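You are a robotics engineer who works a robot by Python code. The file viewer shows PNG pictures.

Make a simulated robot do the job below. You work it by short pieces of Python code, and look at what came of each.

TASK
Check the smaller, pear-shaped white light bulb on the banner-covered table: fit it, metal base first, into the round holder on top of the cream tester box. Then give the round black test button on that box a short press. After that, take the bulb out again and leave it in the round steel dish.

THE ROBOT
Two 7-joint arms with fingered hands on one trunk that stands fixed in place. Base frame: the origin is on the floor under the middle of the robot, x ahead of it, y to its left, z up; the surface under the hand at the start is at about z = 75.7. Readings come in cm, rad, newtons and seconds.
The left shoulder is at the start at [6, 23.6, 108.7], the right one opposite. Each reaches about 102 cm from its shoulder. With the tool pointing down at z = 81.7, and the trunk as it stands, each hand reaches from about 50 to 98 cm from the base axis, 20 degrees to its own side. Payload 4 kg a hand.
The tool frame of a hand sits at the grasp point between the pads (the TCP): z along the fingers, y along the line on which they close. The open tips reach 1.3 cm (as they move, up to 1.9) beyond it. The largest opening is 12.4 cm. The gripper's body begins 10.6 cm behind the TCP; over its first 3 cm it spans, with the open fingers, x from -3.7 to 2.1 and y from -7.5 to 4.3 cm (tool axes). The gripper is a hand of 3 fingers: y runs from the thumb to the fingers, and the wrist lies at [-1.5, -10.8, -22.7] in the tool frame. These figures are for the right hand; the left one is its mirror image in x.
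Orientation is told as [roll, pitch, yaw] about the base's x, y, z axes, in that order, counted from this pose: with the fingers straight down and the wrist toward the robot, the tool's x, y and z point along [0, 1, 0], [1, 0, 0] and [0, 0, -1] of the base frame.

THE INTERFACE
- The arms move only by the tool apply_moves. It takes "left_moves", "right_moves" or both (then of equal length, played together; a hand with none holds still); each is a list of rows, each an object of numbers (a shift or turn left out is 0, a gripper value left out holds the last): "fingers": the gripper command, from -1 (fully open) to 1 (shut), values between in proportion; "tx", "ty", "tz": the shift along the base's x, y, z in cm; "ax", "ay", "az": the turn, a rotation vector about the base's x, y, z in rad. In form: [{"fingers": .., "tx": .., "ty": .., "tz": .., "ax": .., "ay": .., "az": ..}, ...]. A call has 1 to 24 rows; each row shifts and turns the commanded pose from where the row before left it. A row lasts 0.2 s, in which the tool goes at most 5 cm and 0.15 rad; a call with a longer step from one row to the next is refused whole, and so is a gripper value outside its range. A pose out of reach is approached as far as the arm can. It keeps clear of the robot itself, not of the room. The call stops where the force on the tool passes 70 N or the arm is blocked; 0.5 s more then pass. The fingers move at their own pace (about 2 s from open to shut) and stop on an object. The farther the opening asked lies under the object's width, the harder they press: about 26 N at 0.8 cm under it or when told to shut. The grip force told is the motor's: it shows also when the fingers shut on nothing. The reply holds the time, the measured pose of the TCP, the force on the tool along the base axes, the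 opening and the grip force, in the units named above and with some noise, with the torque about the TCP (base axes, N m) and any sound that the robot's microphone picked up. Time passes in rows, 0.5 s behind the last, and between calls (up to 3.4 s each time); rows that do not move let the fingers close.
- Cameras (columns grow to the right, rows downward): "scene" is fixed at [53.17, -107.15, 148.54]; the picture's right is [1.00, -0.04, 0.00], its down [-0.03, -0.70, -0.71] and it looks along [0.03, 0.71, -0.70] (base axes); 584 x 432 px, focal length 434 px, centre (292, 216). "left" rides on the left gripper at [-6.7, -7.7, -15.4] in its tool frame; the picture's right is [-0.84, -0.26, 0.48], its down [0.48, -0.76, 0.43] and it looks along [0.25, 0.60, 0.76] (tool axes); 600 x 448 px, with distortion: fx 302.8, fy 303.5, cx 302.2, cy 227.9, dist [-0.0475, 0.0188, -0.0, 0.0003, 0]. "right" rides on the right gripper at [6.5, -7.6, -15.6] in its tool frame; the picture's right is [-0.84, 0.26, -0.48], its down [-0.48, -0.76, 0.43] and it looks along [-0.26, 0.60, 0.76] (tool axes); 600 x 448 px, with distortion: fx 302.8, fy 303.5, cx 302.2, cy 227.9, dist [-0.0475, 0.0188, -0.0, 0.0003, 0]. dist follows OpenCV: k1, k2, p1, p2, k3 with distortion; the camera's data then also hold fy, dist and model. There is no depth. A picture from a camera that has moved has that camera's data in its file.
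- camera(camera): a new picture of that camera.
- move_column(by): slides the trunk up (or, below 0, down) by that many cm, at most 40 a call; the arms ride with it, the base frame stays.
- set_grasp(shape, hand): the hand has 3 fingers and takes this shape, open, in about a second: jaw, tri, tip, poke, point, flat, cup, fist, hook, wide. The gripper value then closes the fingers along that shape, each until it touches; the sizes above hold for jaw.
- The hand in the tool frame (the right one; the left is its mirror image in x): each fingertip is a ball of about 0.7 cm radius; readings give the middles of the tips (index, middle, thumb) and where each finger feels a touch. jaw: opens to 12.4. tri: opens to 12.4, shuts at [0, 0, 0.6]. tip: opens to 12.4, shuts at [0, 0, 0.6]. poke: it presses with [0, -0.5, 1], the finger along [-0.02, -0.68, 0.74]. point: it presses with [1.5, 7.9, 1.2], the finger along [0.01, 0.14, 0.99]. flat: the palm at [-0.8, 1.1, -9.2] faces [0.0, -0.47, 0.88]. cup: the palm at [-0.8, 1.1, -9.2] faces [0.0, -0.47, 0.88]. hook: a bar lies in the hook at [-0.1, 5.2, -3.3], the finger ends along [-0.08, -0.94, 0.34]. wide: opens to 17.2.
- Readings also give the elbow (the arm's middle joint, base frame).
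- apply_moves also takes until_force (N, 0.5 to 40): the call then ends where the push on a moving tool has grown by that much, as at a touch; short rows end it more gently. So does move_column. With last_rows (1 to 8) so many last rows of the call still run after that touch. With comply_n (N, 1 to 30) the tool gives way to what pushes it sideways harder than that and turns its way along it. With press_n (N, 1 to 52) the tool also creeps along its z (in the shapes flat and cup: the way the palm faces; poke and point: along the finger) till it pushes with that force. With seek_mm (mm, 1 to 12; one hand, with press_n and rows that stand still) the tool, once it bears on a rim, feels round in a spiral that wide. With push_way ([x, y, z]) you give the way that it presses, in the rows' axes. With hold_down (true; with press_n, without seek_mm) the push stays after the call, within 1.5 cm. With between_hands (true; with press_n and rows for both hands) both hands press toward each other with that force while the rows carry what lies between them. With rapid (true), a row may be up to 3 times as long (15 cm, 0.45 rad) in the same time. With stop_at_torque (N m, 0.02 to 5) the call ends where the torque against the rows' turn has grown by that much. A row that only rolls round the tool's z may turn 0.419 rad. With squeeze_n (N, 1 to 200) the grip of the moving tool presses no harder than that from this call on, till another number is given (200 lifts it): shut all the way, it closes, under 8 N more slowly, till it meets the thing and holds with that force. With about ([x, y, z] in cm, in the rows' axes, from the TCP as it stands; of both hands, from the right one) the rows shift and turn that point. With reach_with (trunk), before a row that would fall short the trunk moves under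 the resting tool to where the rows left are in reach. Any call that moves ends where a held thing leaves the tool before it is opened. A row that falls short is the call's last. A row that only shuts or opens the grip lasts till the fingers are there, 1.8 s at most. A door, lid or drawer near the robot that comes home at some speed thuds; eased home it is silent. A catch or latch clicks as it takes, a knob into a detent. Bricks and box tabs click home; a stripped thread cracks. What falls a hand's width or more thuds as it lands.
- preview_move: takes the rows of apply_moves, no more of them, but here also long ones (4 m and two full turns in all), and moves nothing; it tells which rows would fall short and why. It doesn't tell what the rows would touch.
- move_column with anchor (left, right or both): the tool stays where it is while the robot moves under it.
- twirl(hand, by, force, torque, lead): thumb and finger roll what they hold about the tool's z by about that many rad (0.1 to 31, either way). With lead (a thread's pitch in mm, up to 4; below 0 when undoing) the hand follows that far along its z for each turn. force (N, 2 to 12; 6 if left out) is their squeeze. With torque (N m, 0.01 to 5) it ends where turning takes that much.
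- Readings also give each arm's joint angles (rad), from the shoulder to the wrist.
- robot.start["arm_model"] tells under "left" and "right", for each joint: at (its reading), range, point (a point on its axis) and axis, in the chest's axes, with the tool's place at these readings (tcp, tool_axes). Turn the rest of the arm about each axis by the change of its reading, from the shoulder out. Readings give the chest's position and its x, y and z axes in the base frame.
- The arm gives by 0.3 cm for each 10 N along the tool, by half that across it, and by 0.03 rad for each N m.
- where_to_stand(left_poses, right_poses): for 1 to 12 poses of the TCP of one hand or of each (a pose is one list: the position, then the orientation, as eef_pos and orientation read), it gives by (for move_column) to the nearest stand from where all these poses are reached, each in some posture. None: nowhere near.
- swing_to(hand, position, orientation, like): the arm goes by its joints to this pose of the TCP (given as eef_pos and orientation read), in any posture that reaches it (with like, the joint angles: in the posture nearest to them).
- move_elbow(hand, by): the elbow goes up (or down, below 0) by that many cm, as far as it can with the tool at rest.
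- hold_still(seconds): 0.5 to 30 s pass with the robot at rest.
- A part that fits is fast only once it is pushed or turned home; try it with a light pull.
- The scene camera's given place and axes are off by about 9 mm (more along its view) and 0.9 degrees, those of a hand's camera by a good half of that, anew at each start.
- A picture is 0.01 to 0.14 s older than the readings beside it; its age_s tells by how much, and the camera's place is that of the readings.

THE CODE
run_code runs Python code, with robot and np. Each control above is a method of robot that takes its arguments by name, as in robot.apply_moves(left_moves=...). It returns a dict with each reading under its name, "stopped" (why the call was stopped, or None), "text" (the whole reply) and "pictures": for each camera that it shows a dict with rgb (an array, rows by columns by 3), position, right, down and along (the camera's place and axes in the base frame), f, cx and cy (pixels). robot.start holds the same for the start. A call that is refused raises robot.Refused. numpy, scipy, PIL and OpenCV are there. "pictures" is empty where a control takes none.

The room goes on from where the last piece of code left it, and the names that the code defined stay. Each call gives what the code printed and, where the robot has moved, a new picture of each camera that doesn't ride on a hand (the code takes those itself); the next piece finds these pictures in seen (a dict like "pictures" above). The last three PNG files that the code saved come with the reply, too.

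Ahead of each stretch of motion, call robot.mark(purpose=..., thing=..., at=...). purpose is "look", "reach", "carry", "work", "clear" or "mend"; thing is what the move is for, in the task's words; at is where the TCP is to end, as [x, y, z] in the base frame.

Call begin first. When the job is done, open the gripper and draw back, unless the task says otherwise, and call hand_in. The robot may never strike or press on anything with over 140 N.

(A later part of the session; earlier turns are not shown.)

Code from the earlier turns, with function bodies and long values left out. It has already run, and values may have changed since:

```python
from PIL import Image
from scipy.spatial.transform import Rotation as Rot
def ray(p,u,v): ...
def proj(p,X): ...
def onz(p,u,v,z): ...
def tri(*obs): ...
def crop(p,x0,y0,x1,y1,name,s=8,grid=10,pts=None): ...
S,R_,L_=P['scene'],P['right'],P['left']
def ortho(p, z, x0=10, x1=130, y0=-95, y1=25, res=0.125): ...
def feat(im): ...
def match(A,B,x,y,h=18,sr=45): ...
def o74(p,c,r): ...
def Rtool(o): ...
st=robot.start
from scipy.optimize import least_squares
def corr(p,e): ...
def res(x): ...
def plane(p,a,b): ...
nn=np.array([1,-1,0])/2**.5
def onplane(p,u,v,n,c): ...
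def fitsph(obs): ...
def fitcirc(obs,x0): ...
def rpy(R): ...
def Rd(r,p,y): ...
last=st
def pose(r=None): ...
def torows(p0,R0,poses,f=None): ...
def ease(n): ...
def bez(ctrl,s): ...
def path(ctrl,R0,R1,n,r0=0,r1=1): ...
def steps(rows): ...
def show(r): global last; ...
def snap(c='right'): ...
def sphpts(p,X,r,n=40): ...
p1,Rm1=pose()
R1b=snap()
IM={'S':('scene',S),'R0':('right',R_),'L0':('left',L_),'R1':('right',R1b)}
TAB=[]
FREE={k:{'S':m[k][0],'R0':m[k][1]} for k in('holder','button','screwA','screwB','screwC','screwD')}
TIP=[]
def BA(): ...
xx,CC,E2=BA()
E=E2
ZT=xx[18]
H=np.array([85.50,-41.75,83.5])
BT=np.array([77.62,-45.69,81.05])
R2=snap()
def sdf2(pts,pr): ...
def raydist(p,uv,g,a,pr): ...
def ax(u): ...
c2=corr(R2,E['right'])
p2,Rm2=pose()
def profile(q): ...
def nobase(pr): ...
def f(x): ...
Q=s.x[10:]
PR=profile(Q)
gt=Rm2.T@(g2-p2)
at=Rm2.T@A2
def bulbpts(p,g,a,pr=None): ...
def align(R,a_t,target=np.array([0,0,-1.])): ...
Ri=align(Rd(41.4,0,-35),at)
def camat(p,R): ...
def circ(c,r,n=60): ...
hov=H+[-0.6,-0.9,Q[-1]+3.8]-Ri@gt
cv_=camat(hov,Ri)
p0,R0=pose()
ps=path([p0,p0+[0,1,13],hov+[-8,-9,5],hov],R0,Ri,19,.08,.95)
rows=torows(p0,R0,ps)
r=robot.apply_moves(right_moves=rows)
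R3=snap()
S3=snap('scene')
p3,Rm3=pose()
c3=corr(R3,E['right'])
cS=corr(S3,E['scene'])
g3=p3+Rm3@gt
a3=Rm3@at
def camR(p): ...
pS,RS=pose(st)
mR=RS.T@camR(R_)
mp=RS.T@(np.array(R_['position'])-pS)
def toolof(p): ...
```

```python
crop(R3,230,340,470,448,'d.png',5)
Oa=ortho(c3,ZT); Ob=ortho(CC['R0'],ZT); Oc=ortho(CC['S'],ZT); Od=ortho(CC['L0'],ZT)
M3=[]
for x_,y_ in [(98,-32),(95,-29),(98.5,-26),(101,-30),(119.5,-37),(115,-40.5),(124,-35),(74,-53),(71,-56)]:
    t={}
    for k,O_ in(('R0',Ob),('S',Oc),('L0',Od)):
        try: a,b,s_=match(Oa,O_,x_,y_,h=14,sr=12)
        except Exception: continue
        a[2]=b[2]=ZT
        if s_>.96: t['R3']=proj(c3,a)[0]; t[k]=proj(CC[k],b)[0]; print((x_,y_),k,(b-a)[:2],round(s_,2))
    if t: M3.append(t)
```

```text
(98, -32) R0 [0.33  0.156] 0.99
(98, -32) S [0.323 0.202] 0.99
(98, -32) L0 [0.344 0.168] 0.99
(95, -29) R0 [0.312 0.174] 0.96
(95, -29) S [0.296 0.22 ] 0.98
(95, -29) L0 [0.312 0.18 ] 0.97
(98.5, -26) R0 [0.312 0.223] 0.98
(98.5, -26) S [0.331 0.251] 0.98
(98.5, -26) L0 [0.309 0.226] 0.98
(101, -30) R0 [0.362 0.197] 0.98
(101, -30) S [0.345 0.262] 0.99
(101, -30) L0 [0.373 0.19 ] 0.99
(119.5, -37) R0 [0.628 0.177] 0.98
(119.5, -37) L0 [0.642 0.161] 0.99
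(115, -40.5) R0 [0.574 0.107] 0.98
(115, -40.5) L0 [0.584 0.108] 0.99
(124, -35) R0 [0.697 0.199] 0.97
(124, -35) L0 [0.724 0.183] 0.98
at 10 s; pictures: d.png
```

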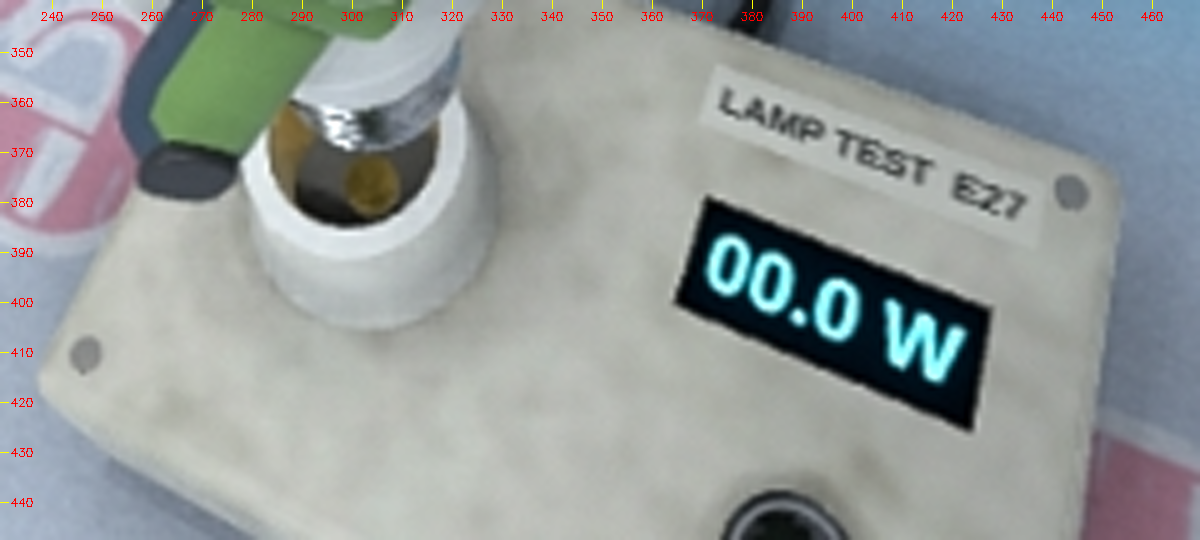

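```python
IM['R3']=('right',R3); TAB+= [dict([('R3',t['R3'])]+[(k,v) for k,v in t.items() if k!='R3']) for t in M3]
FREE['screwA']['R3']=(246.7,410.4); FREE['screwC']['R3']=(443.7,377.8)
SPH={}
holeobs={'S':[(428.7,216),(442.7,217.6),(435,212.2),(436,221.4)],'R0':[(206.9,101),(222,105),(212,96.8),(216.5,108.8)],'R3':[(283.1,367),(284.5,375),(290,382.5),(298.5,385.4),(307,383.2),(314,377),(317.2,369),(317.3,364)]}
def BA():
    hs=[k for k in IM if IM[k][0]!='scene']
    def cams(x):
        Ee={k:x[6*i:6*i+6] for i,k in enumerate(['scene','right','left'])}
        return {k:corr(p,Ee[c]+(x[27+6*hs.index(k):33+6*hs.index(k)] if k in hs else 0)) for k,(c,p) in IM.items()},Ee
    def f(x):
        Cc,Ee=cams(x); z=x[18]; r=[]
        for t in TAB:
            ks=list(t); X=onz(Cc[ks[0]],*t[ks[0]],z)
            for k in ks[1:]: r+=list((proj(Cc[k],X)[0]-t[k])/.4)
        for t in FREE.values():
            X,_=tri(*[(Cc[k],*uv) for k,uv in t.items()])
            for k,uv in t.items(): r+=list((proj(Cc[k],X)[0]-uv)/.5)
        for k,X,Rm,i,uv,s,hk in TIP:
            off=np.array([0,x[19],x[20]]) if i<2 else np.array([0,x[21],x[22]])
            cam=corr(IM[k][1],Ee[IM[k][0]]) if k==hk else Cc[k]
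            r+=list((proj(cam,X+Rm@off)[0]-uv)/(s+1))
        for k,uvs in holeobs.items():
            for uv in uvs: r.append((np.linalg.norm(onz(Cc[k],*uv,x[25])[:2]-x[23:25])-x[26])/(.04 if k=='R3' else .08))
        r+=list(x[0:3]/[.5,.5,.9])+list(x[3:6]/.01)
        for j in(6,12): r+=list(x[j:j+3]/[.3,.3,.6])+list(x[j+3:j+6]/.007)
        r+=[(z-75.7)/.3]+list(x[19:23]/.1)
        r+=list((x[27:].reshape(-1,6)/[.1,.1,.1,.002,.002,.002]).ravel())
        return np.array(r)
    x0=np.r_[E['scene'],E['right'],E['left'],75.7,0,0,0,0,H,1.48,np.zeros(6*len(hs))]
    s=least_squares(f,x0); Cc,Ee=cams(s.x)
    print(s.cost,len(s.fun));print(s.x[:18].reshape(3,6),s.x[18:27]);print(s.x[27:].reshape(-1,6))
    for k,t in FREE.items(): print(k,*tri(*[(Cc[j],*uv) for j,uv in t.items()]))
    return s.x,Cc,Ee
xx,CC,E=BA(); H=xx[23:26].copy(); ZT=xx[18]
c3=CC['R3']; cS=corr(S3,E['scene'])
dome3=[(288,249.4),(270,253),(255,263),(245,276),(240,291),(239,303),(241.5,319),(248,332),(258,345),(304,252.6),(318,260.8),(332,333),(325,341.5)]
neck3=[(317.5,351.5),(310,359),(301,361.2),(292,360.3)]
base3=[(321.8,351),(319.7,359.5),(313,366.7),(304,369.5),(295,367.7),(290,362.5)]
silS3=[(429.6,179),(431,189),(431.7,196),(455,190.5),(449,196),(445.3,200.8),(443.3,205.3),(438,208.2),(433.5,206.5)]
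def fitbulb(obs,g,a,prior=None):
    u=np.cross(a,[1,0,0]);u/=np.linalg.norm(u);v=np.cross(a,u)
    def A(x): b=a+x[3]*u+x[4]*v; return b/np.linalg.norm(b)
    def f(x): return np.array([raydist(p,uv,g+x[:3],A(x),nobase(PR) if nb else PR)/sg for p,uvs,sg,nb in obs for uv in uvs]+list(x[:3]/.5)+list(x[3:]/.1))
    s=least_squares(f,np.zeros(5),diff_step=None,x_scale=[1,1,1,.1,.1],jac=lambda x:np.stack([(f(x+d)-f(x-d))/(2*np.abs(d).sum()) for d in np.diag([.01,.01,.01,.002,.002])],1))
    print('cost',s.cost,s.fun.round(1)); return g+s.x[:3],A(s.x)
g3,a3=fitbulb([(c3,dome3+base3,.04,0),(c3,neck3,.04,1),(cS,silS3,.1,0)],g3,Rm3@at)
print('centre',g3,'axis',a3,'base end',g3+Q[-2]*a3,'tip',g3+Q[-1]*a3,'H',H)
print('in tool',Rm3.T@(g3-p3),Rm3.T@a3)
for z in (81,81.2,81.4,81.6): print(onz(c3,303.8,376.3,z))
crop(cS,420,170,470,230,'b.png',14,5,pts=np.vstack([bulbpts(cS,g3,a3),proj(cS,circ(H,xx[26],30))]))
crop(c3,230,235,350,410,'c.png',6,pts=np.vstack([bulbpts(c3,g3,a3),proj(c3,circ(H,xx[26]))]))
```

```text
20.88217834219438 231
[[-0.178 -0.164 -1.277  0.006 -0.016  0.003]
 [ 0.306 -0.009  0.803 -0.003  0.012  0.003]
 [-0.711 -0.141 -0.334  0.001  0.001  0.002]] [ 75.681   0.018   0.037  -0.044   0.029  85.473 -41.673  83.37    1.504]
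[[ 0.005 -0.022  0.109 -0.     0.002  0.   ]
 [-0.018  0.022 -0.012 -0.     0.001  0.   ]
 [-0.071  0.052 -0.059 -0.    -0.001 -0.   ]
 [-0.01  -0.08  -0.05   0.001 -0.001  0.   ]]
holder [ 85.472 -41.658  83.342] [0.01, 0.01]
button [ 77.574 -45.64   80.907] [0.02, 0.02]
screwA [ 84.788 -35.897  80.765] [0.01, 0.01, 0.02]
screwB [ 74.037 -46.615  80.789] [0.02, 0.02]
screwC [ 80.561 -53.096  80.743] [0.03, 0.04, 0.01, 0.01]
screwD [ 91.146 -42.452  80.813] [0.03, 0.03]
cost 4.505598411530885 [ 0.4  0.3  0.1  0.3 -0.2 -0.3 -0.2 -0.7  0.3 -0.3 -0.8  0.7 -0.1  0.1
  0.1  0.2  0.3  0.6 -0.5 -1.2  0.3 -0.3  0.   0.  -0.7 -0.4 -0.8 -1.2
  0.2  0.2  1.  -0.  -0.5  0.3 -0.3 -0.1  0.2]
centre [ 84.676 -42.486  94.595] axis [-0.025  0.015 -1.   ] base end [ 84.514 -42.385  88.025] tip [ 84.49  -42.37   87.034] H [ 85.473 -41.673  83.37 ]
in tool [-0.234  0.018  0.691] [-0.642 -0.116  0.758]
[ 85.501 -41.669  81.   ]
[ 85.426 -41.671  81.2  ]
[ 85.35  -41.674  81.4  ]
[ 85.275 -41.676  81.6  ]
at 10 s; pictures: b.png, c.png
```

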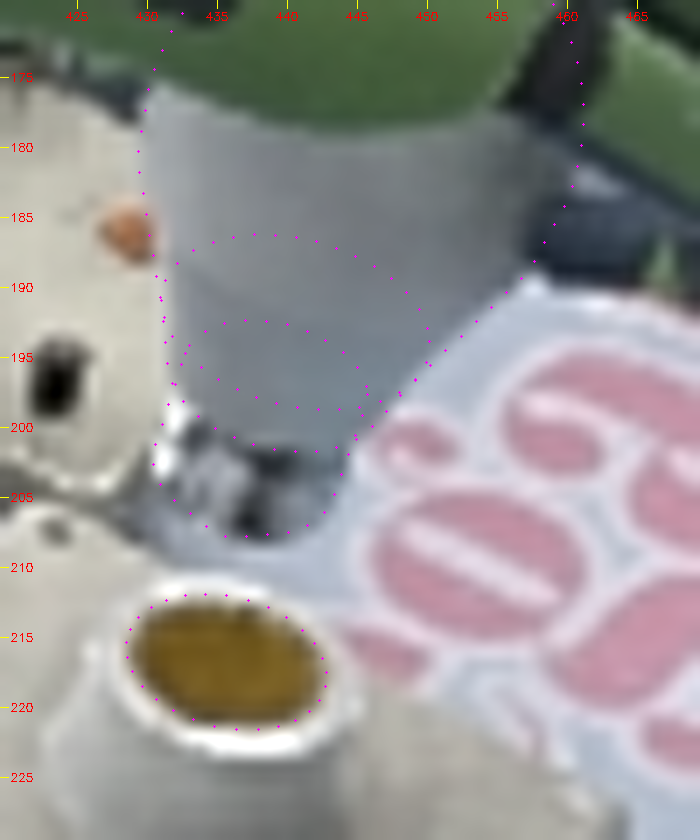

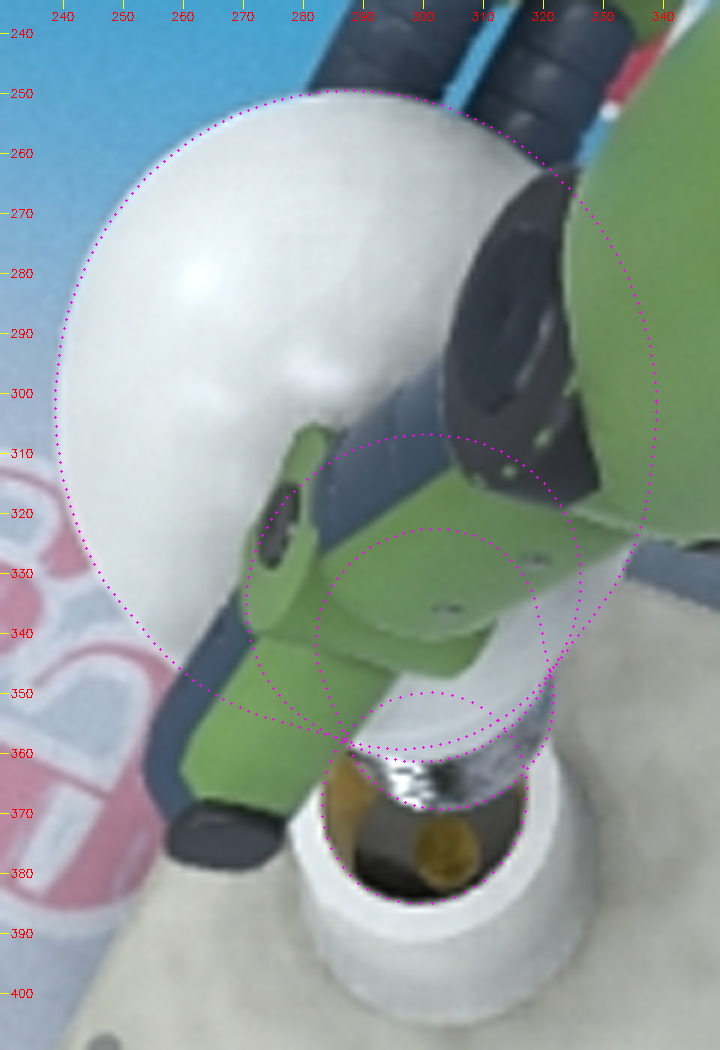

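```python
p0,R0=p3,Rm3
gt=R0.T@(g3-p0); at=R0.T@a3
Ri=align(R0,at)
def ptool(ztip): return np.r_[H[:2],ztip+Q[-1]]-Ri@gt
pa=ptool(84.4)
ps=path([p0,np.r_[pa[:2],p0[2]-1.0],pa],R0,Ri,6,0,.8)+[(ptool(z),Ri) for z in np.linspace(84.1,80.7,12)]
rows=torows(p0,R0,ps)
robot.mark(purpose='carry',thing='light bulb into the round holder',at=[float(v) for v in ptool(81.1)])
r=robot.apply_moves(right_moves=rows,until_force=4);show(r);print(ptool(81.1),rpy(Ri))
R4=snap();S4=snap('scene');print(toolof(R4)[0])
crop(R4,200,220,480,448,'a.png',4,20)
crop(S4,400,160,480,250,'b.png',10)
```

```text
stopped: None
t: 14.6
right_eef_pos: [85.11, -41.9, 89.09]
right_orientation: [0.703, -0.116, -0.613]
right_contact_force: [-0.1, -0.3, 1.9]
right_wrist_torque: [-0.03, 0.02, -0.01]
right_grip_width: 5.19
right_grip_force: 15.4
right_shape: jaw
right_fingertips: [[0.72, 3.25, 0.49], [-0.89, 3.51, 0.57], [-0.14, -3.27, 0.83]]
right_touch: [[0.6, 2.81, 0.61], [-0.9, 3.01, 0.72], [0.28, -1.62, -1.42]]
right_joint angles: [0.674, 0.899, 0.485, 1.381, 0.475, -0.094, -0.435]
right_elbow: [33.16, -49.13, 122.56]
right joints allow a turn about the tool's z of: [0.175, -1.571]
trunk travel left (down, up): [-45.0, 14.0]
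heard: click
[ 85.24  -41.837  89.336] [ 0.703 -0.116 -0.613]
[ 85.194 -41.943  88.967]
at 15 s; pictures: scene, a.png, b.png
```

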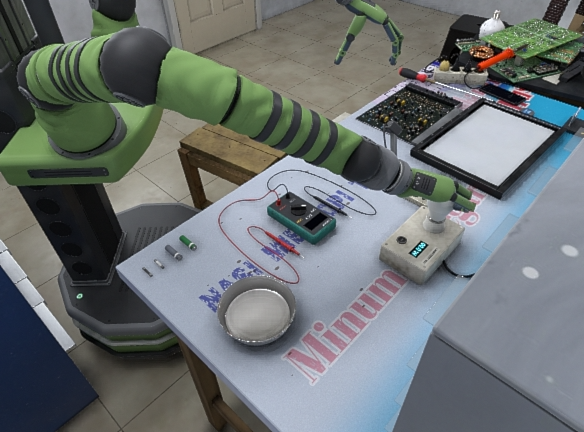

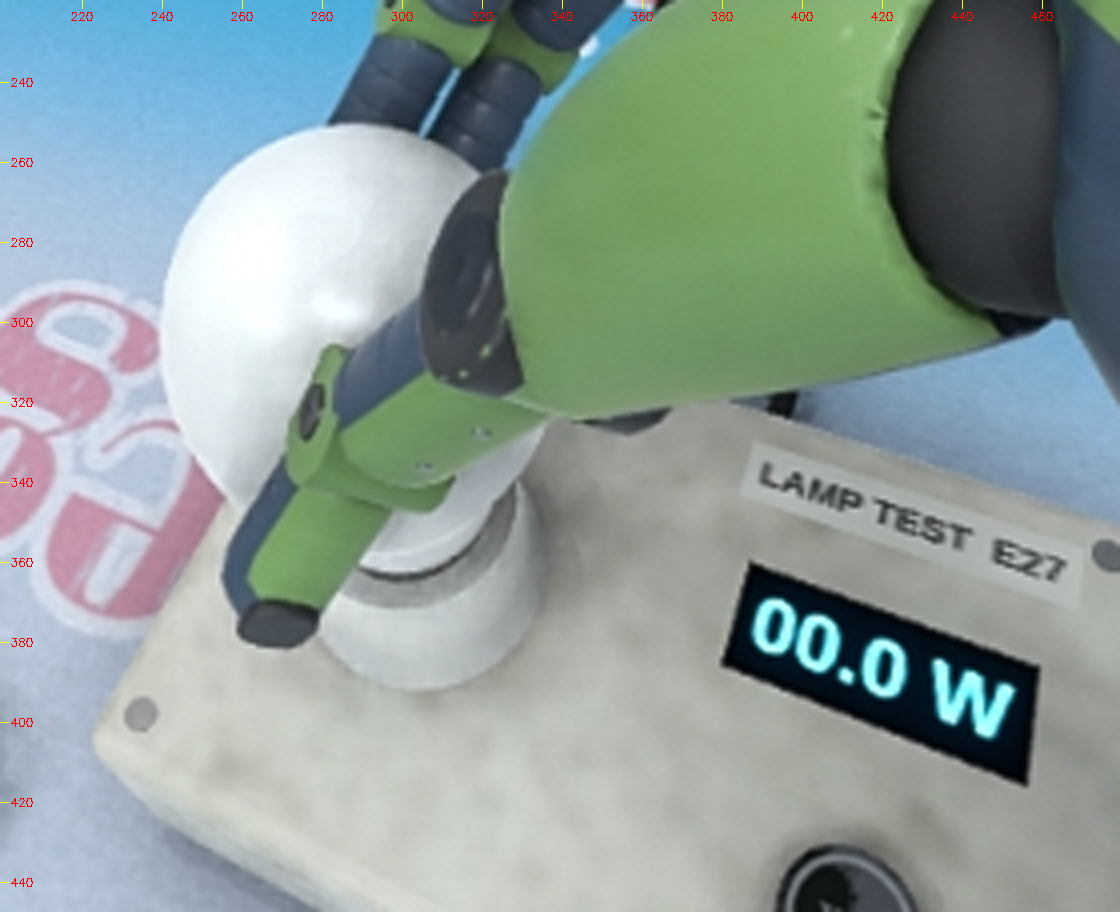

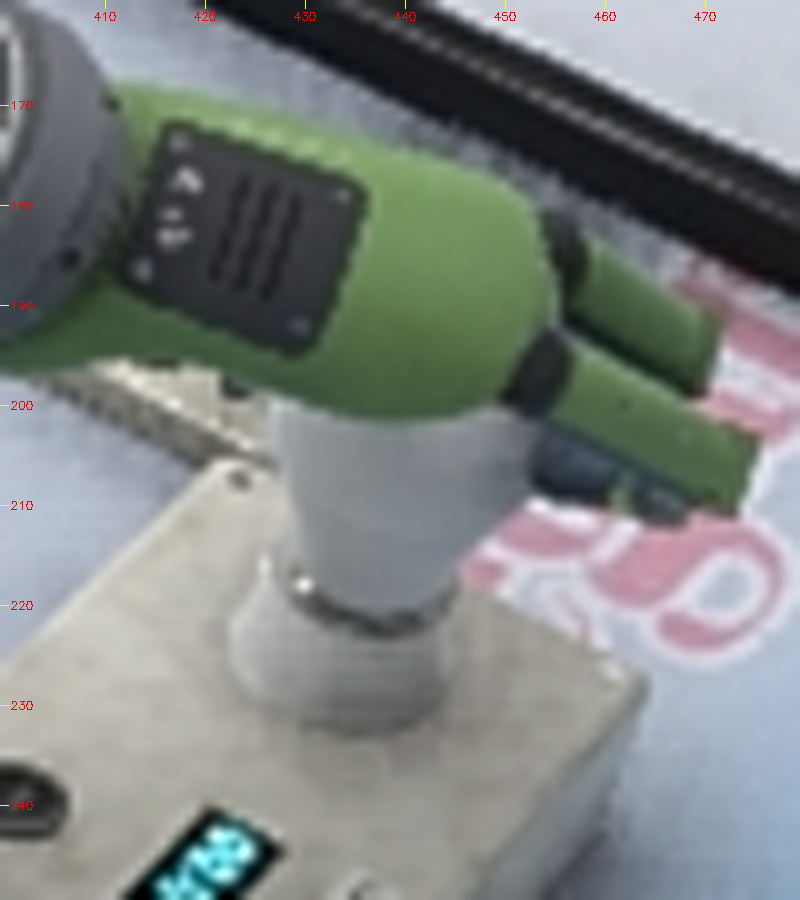

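```python
c4=corr(R4,E['right'])
print('button ring',fitcirc([(CC['R3'],[(385.5,437.3),(374,447),(398.7,447),(378,440.5),(394,440.7)]),(c4,[(409,430.6),(394,445),(428,445),(398.5,435),(421,435)]),(CC['S'],[(396,239),(406.3,240),(400.5,235.4),(402,243.6)]),(CC['R0'],[(206.2,145),(217.7,148),(210,141.7),(214,151.6)])],[77.6,-45.6,81,1.1]))
BT=np.array([77.57,-45.66,81.1])
p0=(toolof(R4)[0]+pose()[0])/2; R0=Ri
Rb=Rd(15,-12,-35); tipP=np.array([0,-0.5,1.0])
pb=BT-Rb@tipP
hb=pb+[0,0,4.0]
ps=path([p0,p0-9*R0[:,2],hb+[-.5,-.5,7],hb],R0,Rb,10,.25,1)
rows=[dict(fingers=-.5)]+torows(p0,R0,ps);print(steps(rows[1:]))
gb=np.r_[H[:2],88.4]
for p,R in ps:
    tt=p+np.array([[.8,5.3,.5],[-.9,5.3,.5],[0,-5.3,.4],[.8,7,-1.3],[0,-4.2,-2]])@R.T; print(p.round(1),(np.linalg.norm(tt-gb,axis=1)-3.7).round(1))
print(robot.preview_move(right_moves=rows)['text'])
robot.mark(purpose='clear',thing='light bulb in the holder',at=[float(v) for v in hb])
r=robot.apply_moves(right_moves=rows);show(r)
robot.mark(purpose='reach',thing='round black test button',at=[float(v) for v in pb])
r=robot.set_grasp(shape='poke',hand='right');show(r)
R5=snap();S5=snap('scene');print(toolof(R5)[0],hb)
Image.fromarray(R5['rgb']).resize((1200,896),Image.LANCZOS).save('a.png')
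crop(S5,360,150,480,290,'b.png',7)
```

```text
button ring (array([ 77.485, -45.695,  80.864,   1.114]), array([ 0.042, -0.002, -0.073,  0.013, -0.   , -0.001, -0.061, -0.026,
       -0.037,  0.028, -0.051, -0.014,  0.085,  0.07 , -0.025, -0.029,
        0.028,  0.053]))
(np.float64(1.8758838359869914), np.float64(0.07963218043731789))
[ 84.5 -42.6  90.1] [1.8 1.8 1.9 4.1 2.2]
[ 83.5 -43.5  91.3] [2.5 2.5 2.9 4.9 3.7]
[ 82.3 -44.4  92.4] [3.4 3.5 4.2 5.8 5.4]
[ 81.  -45.2  93. ] [4.2 4.5 5.6 6.6 6.9]
[ 79.7 -45.8  92.8] [4.5 5.2 6.7 6.9 7.9]
[ 78.7 -46.1  91.9] [4.5 5.4 7.5 6.6 8.4]
[ 78.  -46.2  90.4] [4.1 5.4 8.  6.  8.5]
[ 77.7 -46.2  88.8] [3.8 5.3 8.3 5.2 8.5]
[ 77.6 -46.1  87.3] [3.7 5.3 8.6 4.7 8.4]
[ 77.7 -46.   86.1] [3.7 5.4 8.9 4.4 8.4]
every row is in reach
right fingertips at the last pose, as now bent (base frame): [[80.8, -47.2, 86.4], [80.2, -48.6, 85.9], [75.2, -44.2, 84.5]]
stopped: None
t: 18.3
right_eef_pos: [77.8, -46.17, 86.15]
right_orientation: [0.263, -0.214, -0.61]
right_contact_force: [0.8, 0.2, -0.4]
right_wrist_torque: [-0.02, 0.0, -0.01]
right_grip_width: 9.28
right_grip_force: 0.1
right_shape: jaw
right_fingertips: [[0.75, 5.29, 0.52], [-0.92, 5.27, 0.46], [-0.08, -5.58, 0.58]]
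right_joint angles: [0.384, 0.731, 0.052, 1.632, 0.661, -0.332, -0.609]
right_elbow: [33.69, -42.89, 130.42]
right joints allow a turn about the tool's z of: [2.269, -2.443]
trunk travel left (down, up): [-45.0, 14.0]
stopped: None
t: 19.9
right_eef_pos: [77.8, -46.13, 86.15]
right_orientation: [0.263, -0.214, -0.61]
right_contact_force: [-0.1, -0.5, 0.6]
right_wrist_torque: [0.03, -0.04, 0.05]
right_grip_width: 0.0
right_grip_force: 0.0
right_shape: poke
right_fingertips: [[-0.02, 0.7, 0.74], [-0.8, -0.78, -5.46], [1.12, 1.12, -4.35]]
right_joint angles: [0.384, 0.731, 0.052, 1.632, 0.661, -0.333, -0.609]
right_elbow: [33.69, -42.89, 130.42]
trunk travel left (down, up): [-45.0, 14.0]
[ 77.721 -46.239  86.107] [ 77.658 -46.037  86.149]
at 20 s; pictures: scene, a.png, b.png
```

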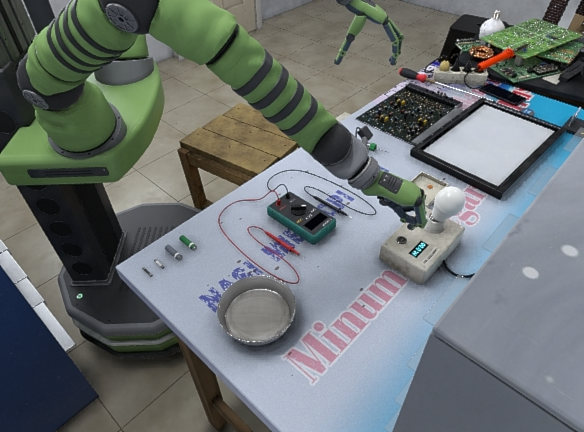

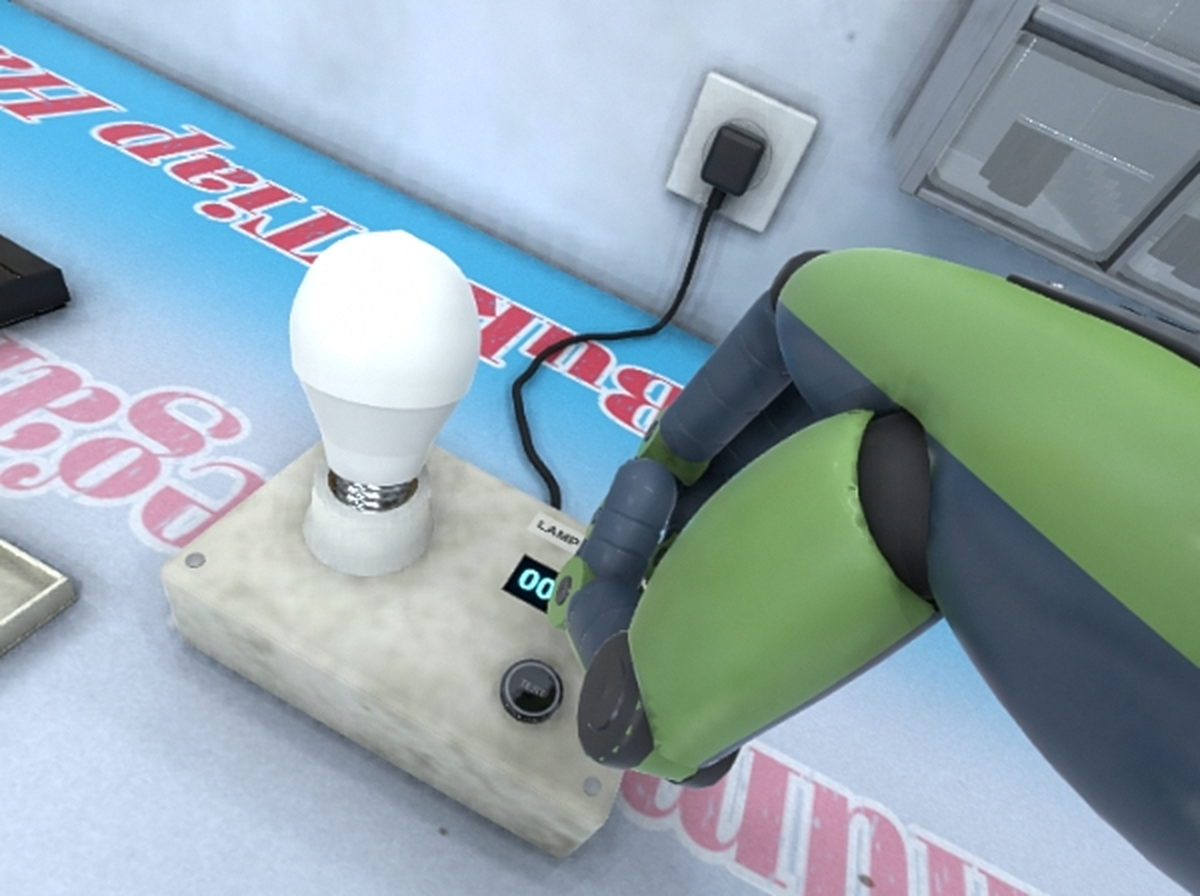

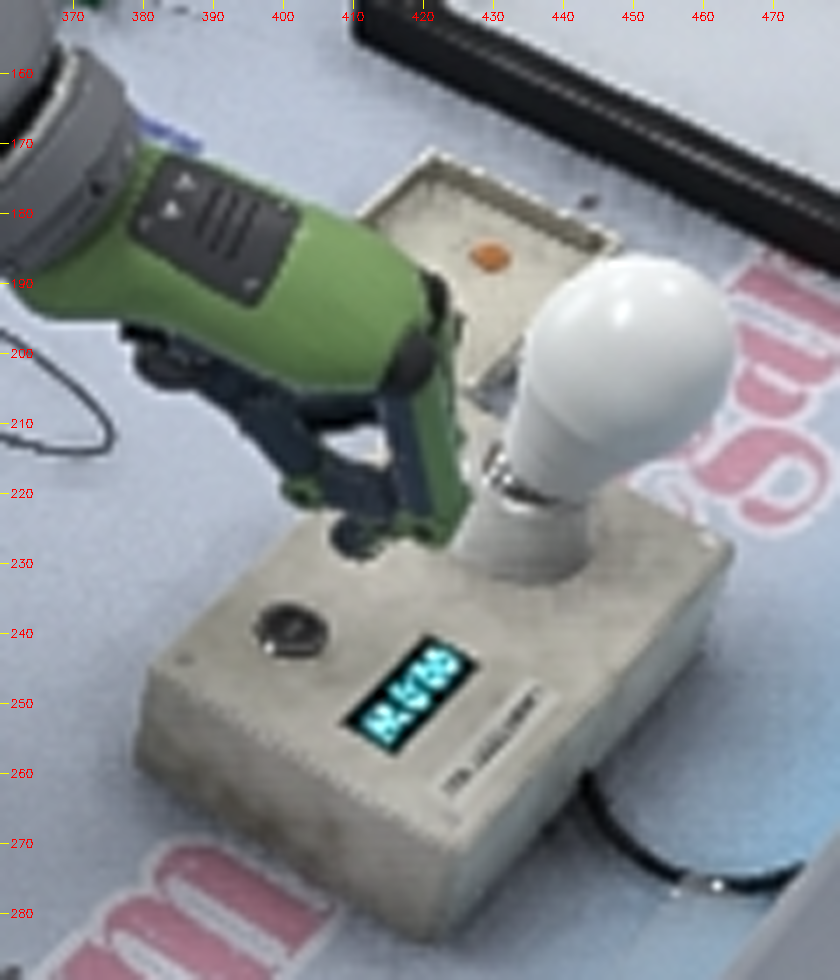

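```python
crop(R5,135,105,255,300,'a.png',5)
crop(R5,230,260,330,410,'b.png',7)
c5=corr(R5,E['right']);cS=corr(S5,E['scene'])
p5,Rm5=toolof(R5); tp5=p5+np.array(last['right_fingertips'])@Rm5.T;print(tp5)
crop(cS,385,180,475,255,'c.png',11,pts=np.vstack([sphpts(cS,tp5[0],.7,20),bulbpts(cS,np.r_[H[:2],81.1+Q[-1]],np.array([0,0,-1.]))]))
print(proj(c5,tp5),proj(c5,BT),proj(c5,np.array([[84.788,-35.897,80.765],[74.037,-46.615,80.789]])))
```

```text
[[ 78.505 -46.575  85.55 ]
 [ 74.977 -46.994  90.899]
 [ 77.824 -46.366  90.734]]
[[290.724 292.897]
 [363.277 291.883]
 [322.119 245.957]] [[265.264 343.037]] [[ 96.685 279.805]
 [295.674 393.474]]
at 20 s; pictures: a.png, b.png, c.png
```

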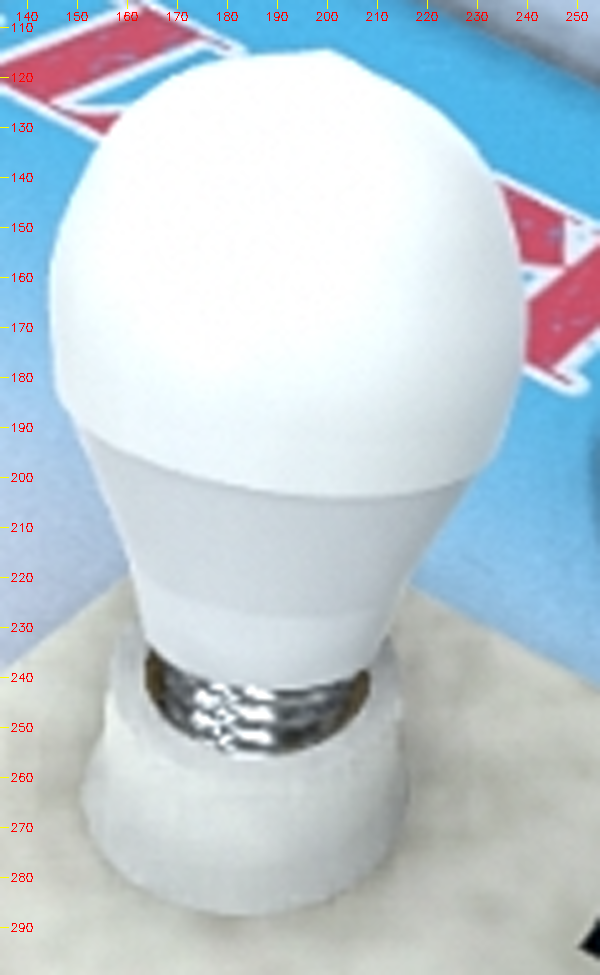

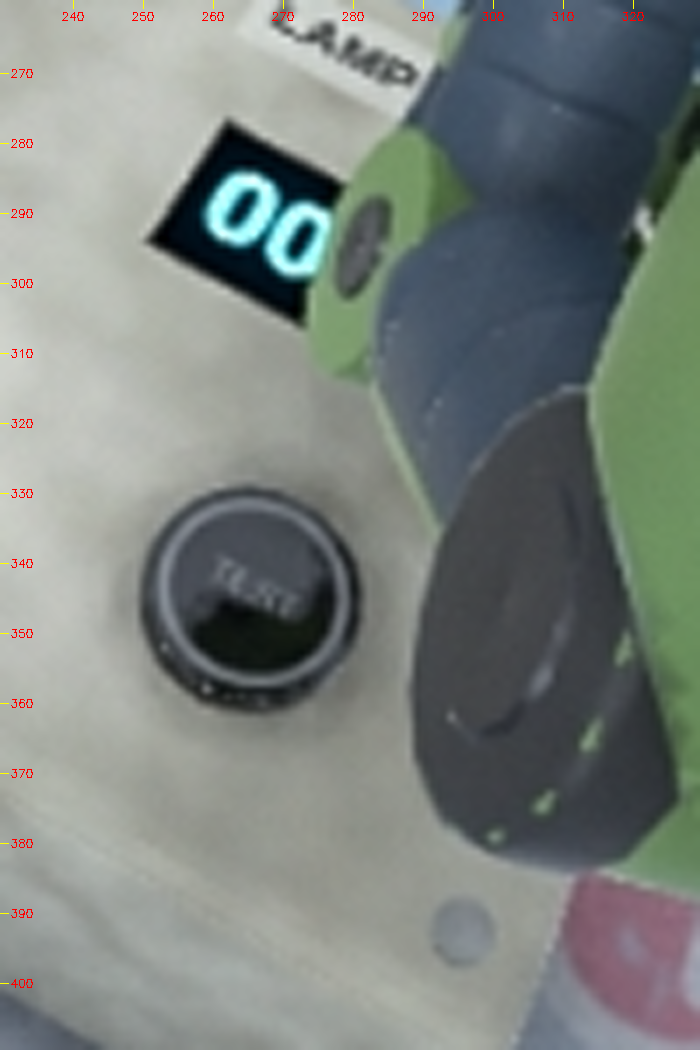

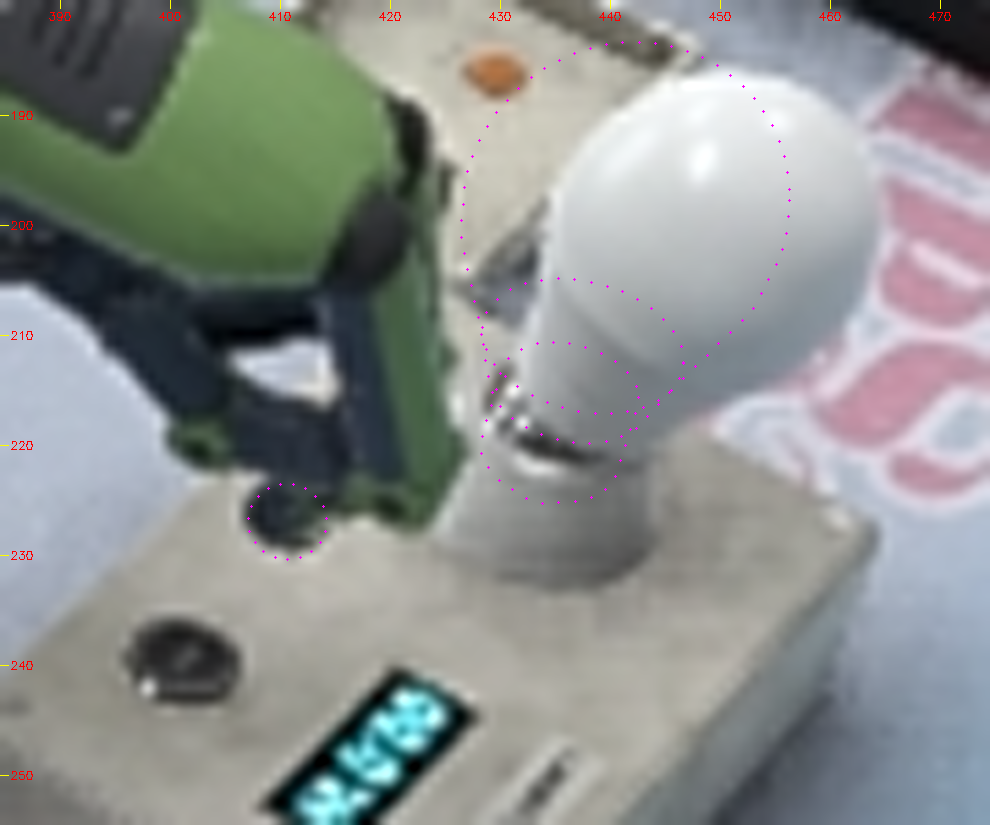

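```python
e5=least_squares(lambda e: np.r_[(proj(corr(R5,E['right']+e),np.array([[84.788,-35.897,80.765],[74.037,-46.615,80.789]]))-[[97.5,279.8],[295.7,392.7]]).ravel()/.5,e/[.1,.1,.1,.002,.002,.002]],np.zeros(6)).x
c5=corr(R5,E['right']+e5)
sil5=[(144.5,163),(147,148),(156,132),(170,120),(215,121.5),(228,133.5),(237,150),(240,168),(238,185),(233,197),(146,182),(154,198),(160,215),(163.5,231),(222,211),(214.5,225)]
neck5=[(166,235.5),(178,240.5),(192,242.3),(205,239.5)]
silS5=[(452,186),(444,188),(437.5,194),(434.3,202),(432.3,211),(460,189.5),(464.5,199),(462.5,208),(455,214),(446,219.3)]
g5,a5=fitbulb([(c5,sil5,.05,0),(c5,neck5,.05,1),(cS,silS5,.1,0)],np.array([86.6,-42.6,88.6]),np.array([-.15,.12,-.98]))
print(g5,a5,np.degrees(np.arccos(-a5[2])),'tip',g5+Q[-1]*a5,'shoulder',g5+Q[-2]*a5,'neck',g5+Q[7]*a5)
crop(c5,135,105,255,300,'a.png',5,pts=np.vstack([bulbpts(c5,g5,a5),proj(c5,circ(H,1.5))]))
print('button',tri((c5,265.6,344),(CC['S'],401.4,239.2),(CC['R0'],212,145.9)), onz(c5,265.6,344,81.05))
e4=least_squares(lambda e: np.r_[(proj(corr(R4,E['right']+e),np.array([[84.788,-35.897,80.765],[80.561,-53.096,80.743]]))-[[234.7,398],[476.8,358]]).ravel()/.5,e/[.1,.1,.1,.002,.002,.002]],np.zeros(6)).x
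c4=corr(R4,E['right']+e4);print(e4,e5)
crop(c4,230,235,350,410,'b.png',6,pts=np.vstack([bulbpts(c4,np.r_[H[:2],81.0+Q[-1]],np.array([0,0,-1.])),proj(c4,circ(H,1.5))]))
cS4=corr(S4,E['scene'])
crop(cS4,410,180,475,240,'c.png',13,pts=np.vstack([bulbpts(cS4,np.r_[H[:2],81.0+Q[-1]],np.array([0,0,-1.]))]))
```

```text
cost 10.069534832765749 [ 0.1  0.4  0.2  0.6  0.3 -0.3 -0.4 -0.4  1.   0.9  0.7 -1.5 -1.1  0.8
 -1.3  0.2  1.1 -0.2  0.   0.8  0.5 -0.5 -1.3 -0.8 -0.5 -0.4 -0.9  0.
 -1.1  0.2  1.1  0.9 -0.6  0.3  1.1]
[ 87.128 -42.15   88.289] [-0.256  0.084 -0.963] 15.607076134268787 tip [ 85.196 -41.513  81.004] shoulder [ 85.449 -41.597  81.958] neck [ 85.927 -41.754  83.759]
button (array([ 77.54 , -45.673,  80.952]), [0.02, 0.02, 0.03]) [ 77.494 -45.657  81.05 ]
[-0.023 -0.007  0.004  0.     0.     0.001] [-0.    -0.001 -0.067 -0.    -0.     0.   ]
at 20 s; pictures: a.png, b.png, c.png
```

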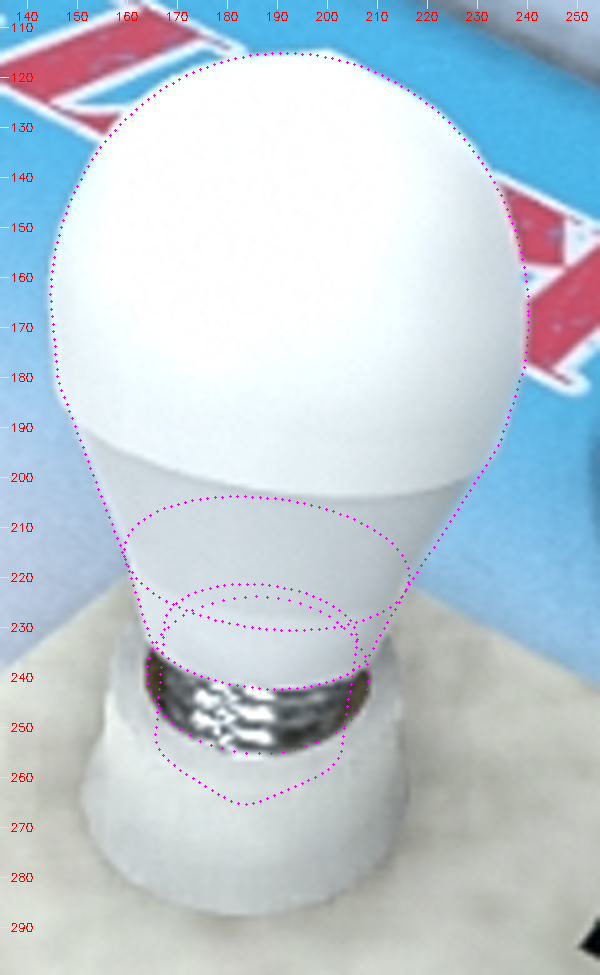

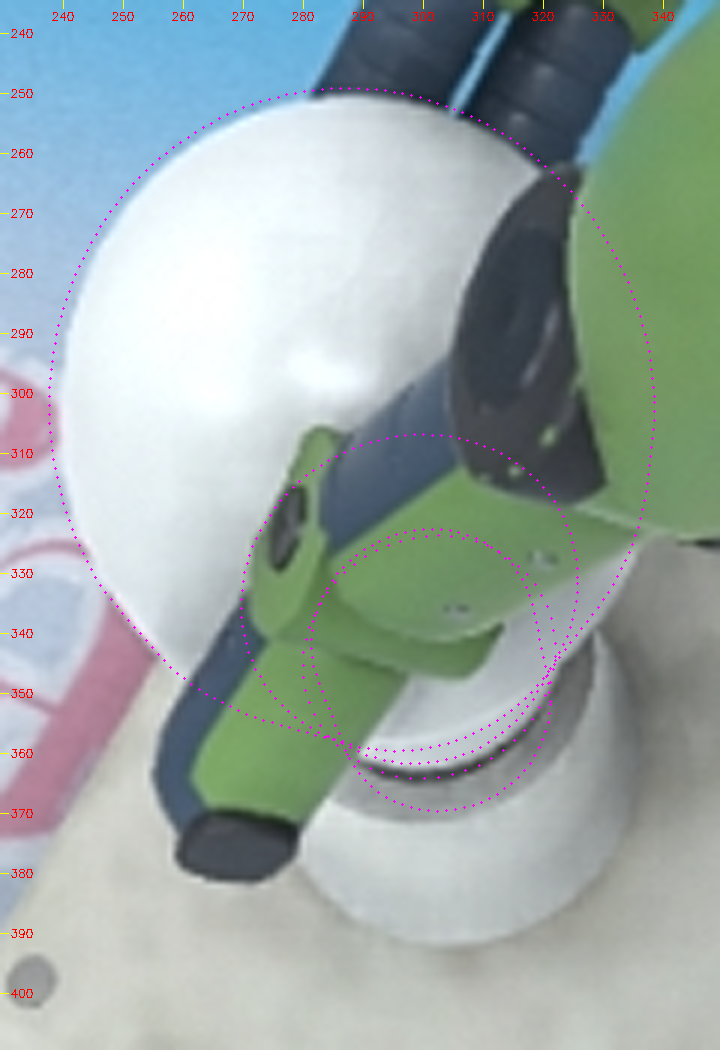

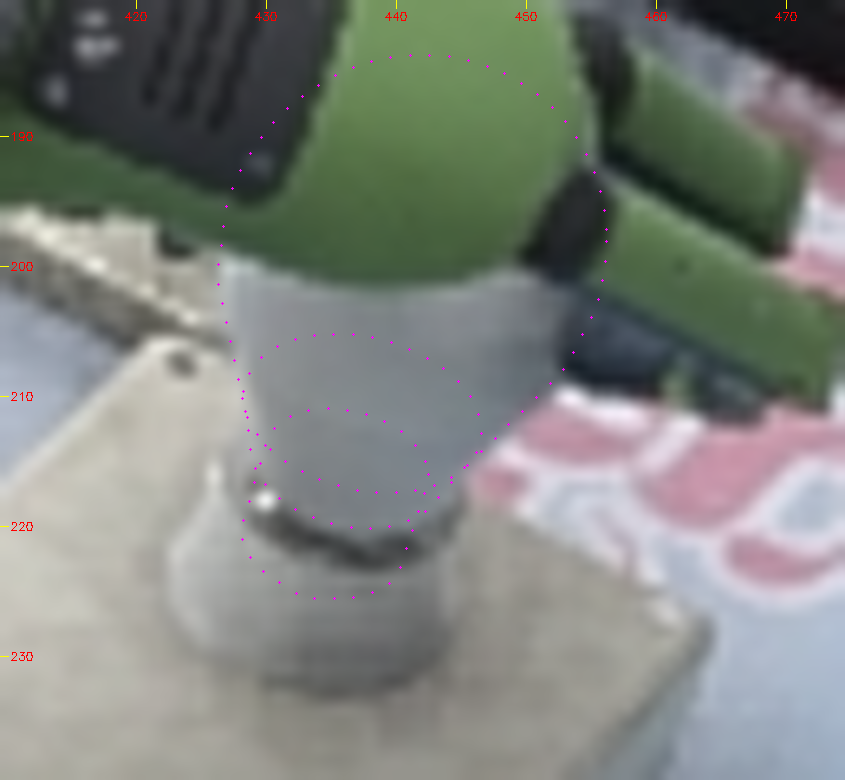

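```python
def frame_for(a,head,alpha):
    y=np.array([np.cos(np.radians(head)),np.sin(np.radians(head)),0]); y-=a*(y@a); y/=np.linalg.norm(y)
    w=np.cross(y,a)   # tool x when alpha=0
    al=np.radians(alpha); z=a*np.cos(al)+w*np.sin(al); return np.stack([np.cross(y,z),y,z],1)
Rx_=frame_for(a5,-35,48); gts=np.array([0,.55,-.3]); px=g5-Rx_@gts; prex=px-8.0*Rx_[:,2]
print(np.degrees(rpy(Rx_)),Rx_.T@a5,px,prex)
ball=np.array([78.52,-46.52,85.6]); d=np.array([77.53,-45.67,81.08])-ball
p0=np.array([77.74,-46.16,86.15]); pb=p0+d
fr=[(.25,.12),(.6,.27),(.87,.42),(1,.56),(1,.67),(1,.78),(1,.89),(1,1)]
down=torows(p0,Rb,[(p0+d*[a,a,b],Rb) for a,b in fr])
u0=pb+[0,0,2.0]
ps=[(u0,Rb)]+path([u0,u0+[0,0,6],prex],Rb,Rx_,7,.05,1)
up=torows(pb,Rb,ps);print(steps(up))
pv=robot.preview_move(right_moves=down+up+torows(prex,Rx_,[(px,Rx_)]))['text'];print(pv)
assert 'every row is in reach' in pv
robot.mark(purpose='work',thing='round black test button',at=[float(v) for v in pb])
ra=robot.apply_moves(right_moves=down,until_force=14)
try:
    R6=snap()
    robot.mark(purpose='reach',thing='light bulb in the holder',at=[float(v) for v in px])
finally:
    rb=robot.apply_moves(right_moves=up)
show(ra);show(rb)
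R7=snap();S7=snap('scene')
Image.fromarray(R6['rgb']).resize((1200,896),Image.LANCZOS).save('a.png')
if 'scene' in ra['pictures']: crop(ra['pictures']['scene'],360,150,480,290,'b.png',7)
Image.fromarray(R7['rgb']).resize((1200,896),Image.LANCZOS).save('c.png')
```

```text
[ 43.238  14.88  -36.225] [-0.743  0.     0.669] [ 86.776 -41.637  88.219] [ 84.744 -46.943  93.852]
(np.float64(2.608610720792042), np.float64(0.13603846145834114))
every row is in reach
right fingertips at the last pose, as now bent (base frame): [[87.4, -41.4, 87.4], [84.3, -45.1, 91.6], [87.1, -44.5, 91.6]]
stopped: None
t: 22.2
right_eef_pos: [76.8, -45.23, 82.12]
right_orientation: [0.262, -0.218, -0.609]
right_contact_force: [1.0, -0.7, 10.8]
right_wrist_torque: [-0.05, -0.03, -0.03]
right_grip_width: 0.0
right_grip_force: 0.1
right_shape: poke
right_fingertips: [[-0.03, 0.04, 0.53], [-0.88, -0.76, -5.81], [0.65, 0.64, -4.67]]
right_touch: [[-0.6, -0.13, 1.21], -, -]
right_joint angles: [0.461, 0.792, 0.14, 1.66, 0.546, -0.426, -0.548]
right_elbow: [34.17, -44.73, 127.71]
right joints allow a turn about the tool's z of: [2.618, -2.618]
trunk travel left (down, up): [-45.0, 14.0]
heard: click
stopped: None
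t: 24.3
right_eef_pos: [84.72, -46.75, 93.85]
right_orientation: [0.751, 0.26, -0.63]
right_contact_force: [-0.7, 0.1, -0.5]
right_wrist_torque: [-0.03, 0.01, 0.01]
right_grip_width: 0.0
right_grip_force: 0.0
right_shape: poke
right_fingertips: [[-0.03, 0.04, 0.53], [-0.88, -0.76, -5.81], [0.65, 0.64, -4.67]]
right_joint angles: [0.243, 0.932, -0.431, 0.984, 0.901, 0.688, -0.089]
right_elbow: [38.85, -40.0, 124.94]
right joints allow a turn about the tool's z of: [0.873, -1.047]
trunk travel left (down, up): [-45.0, 14.0]
at 24 s; pictures: scene, a.png, c.png
```

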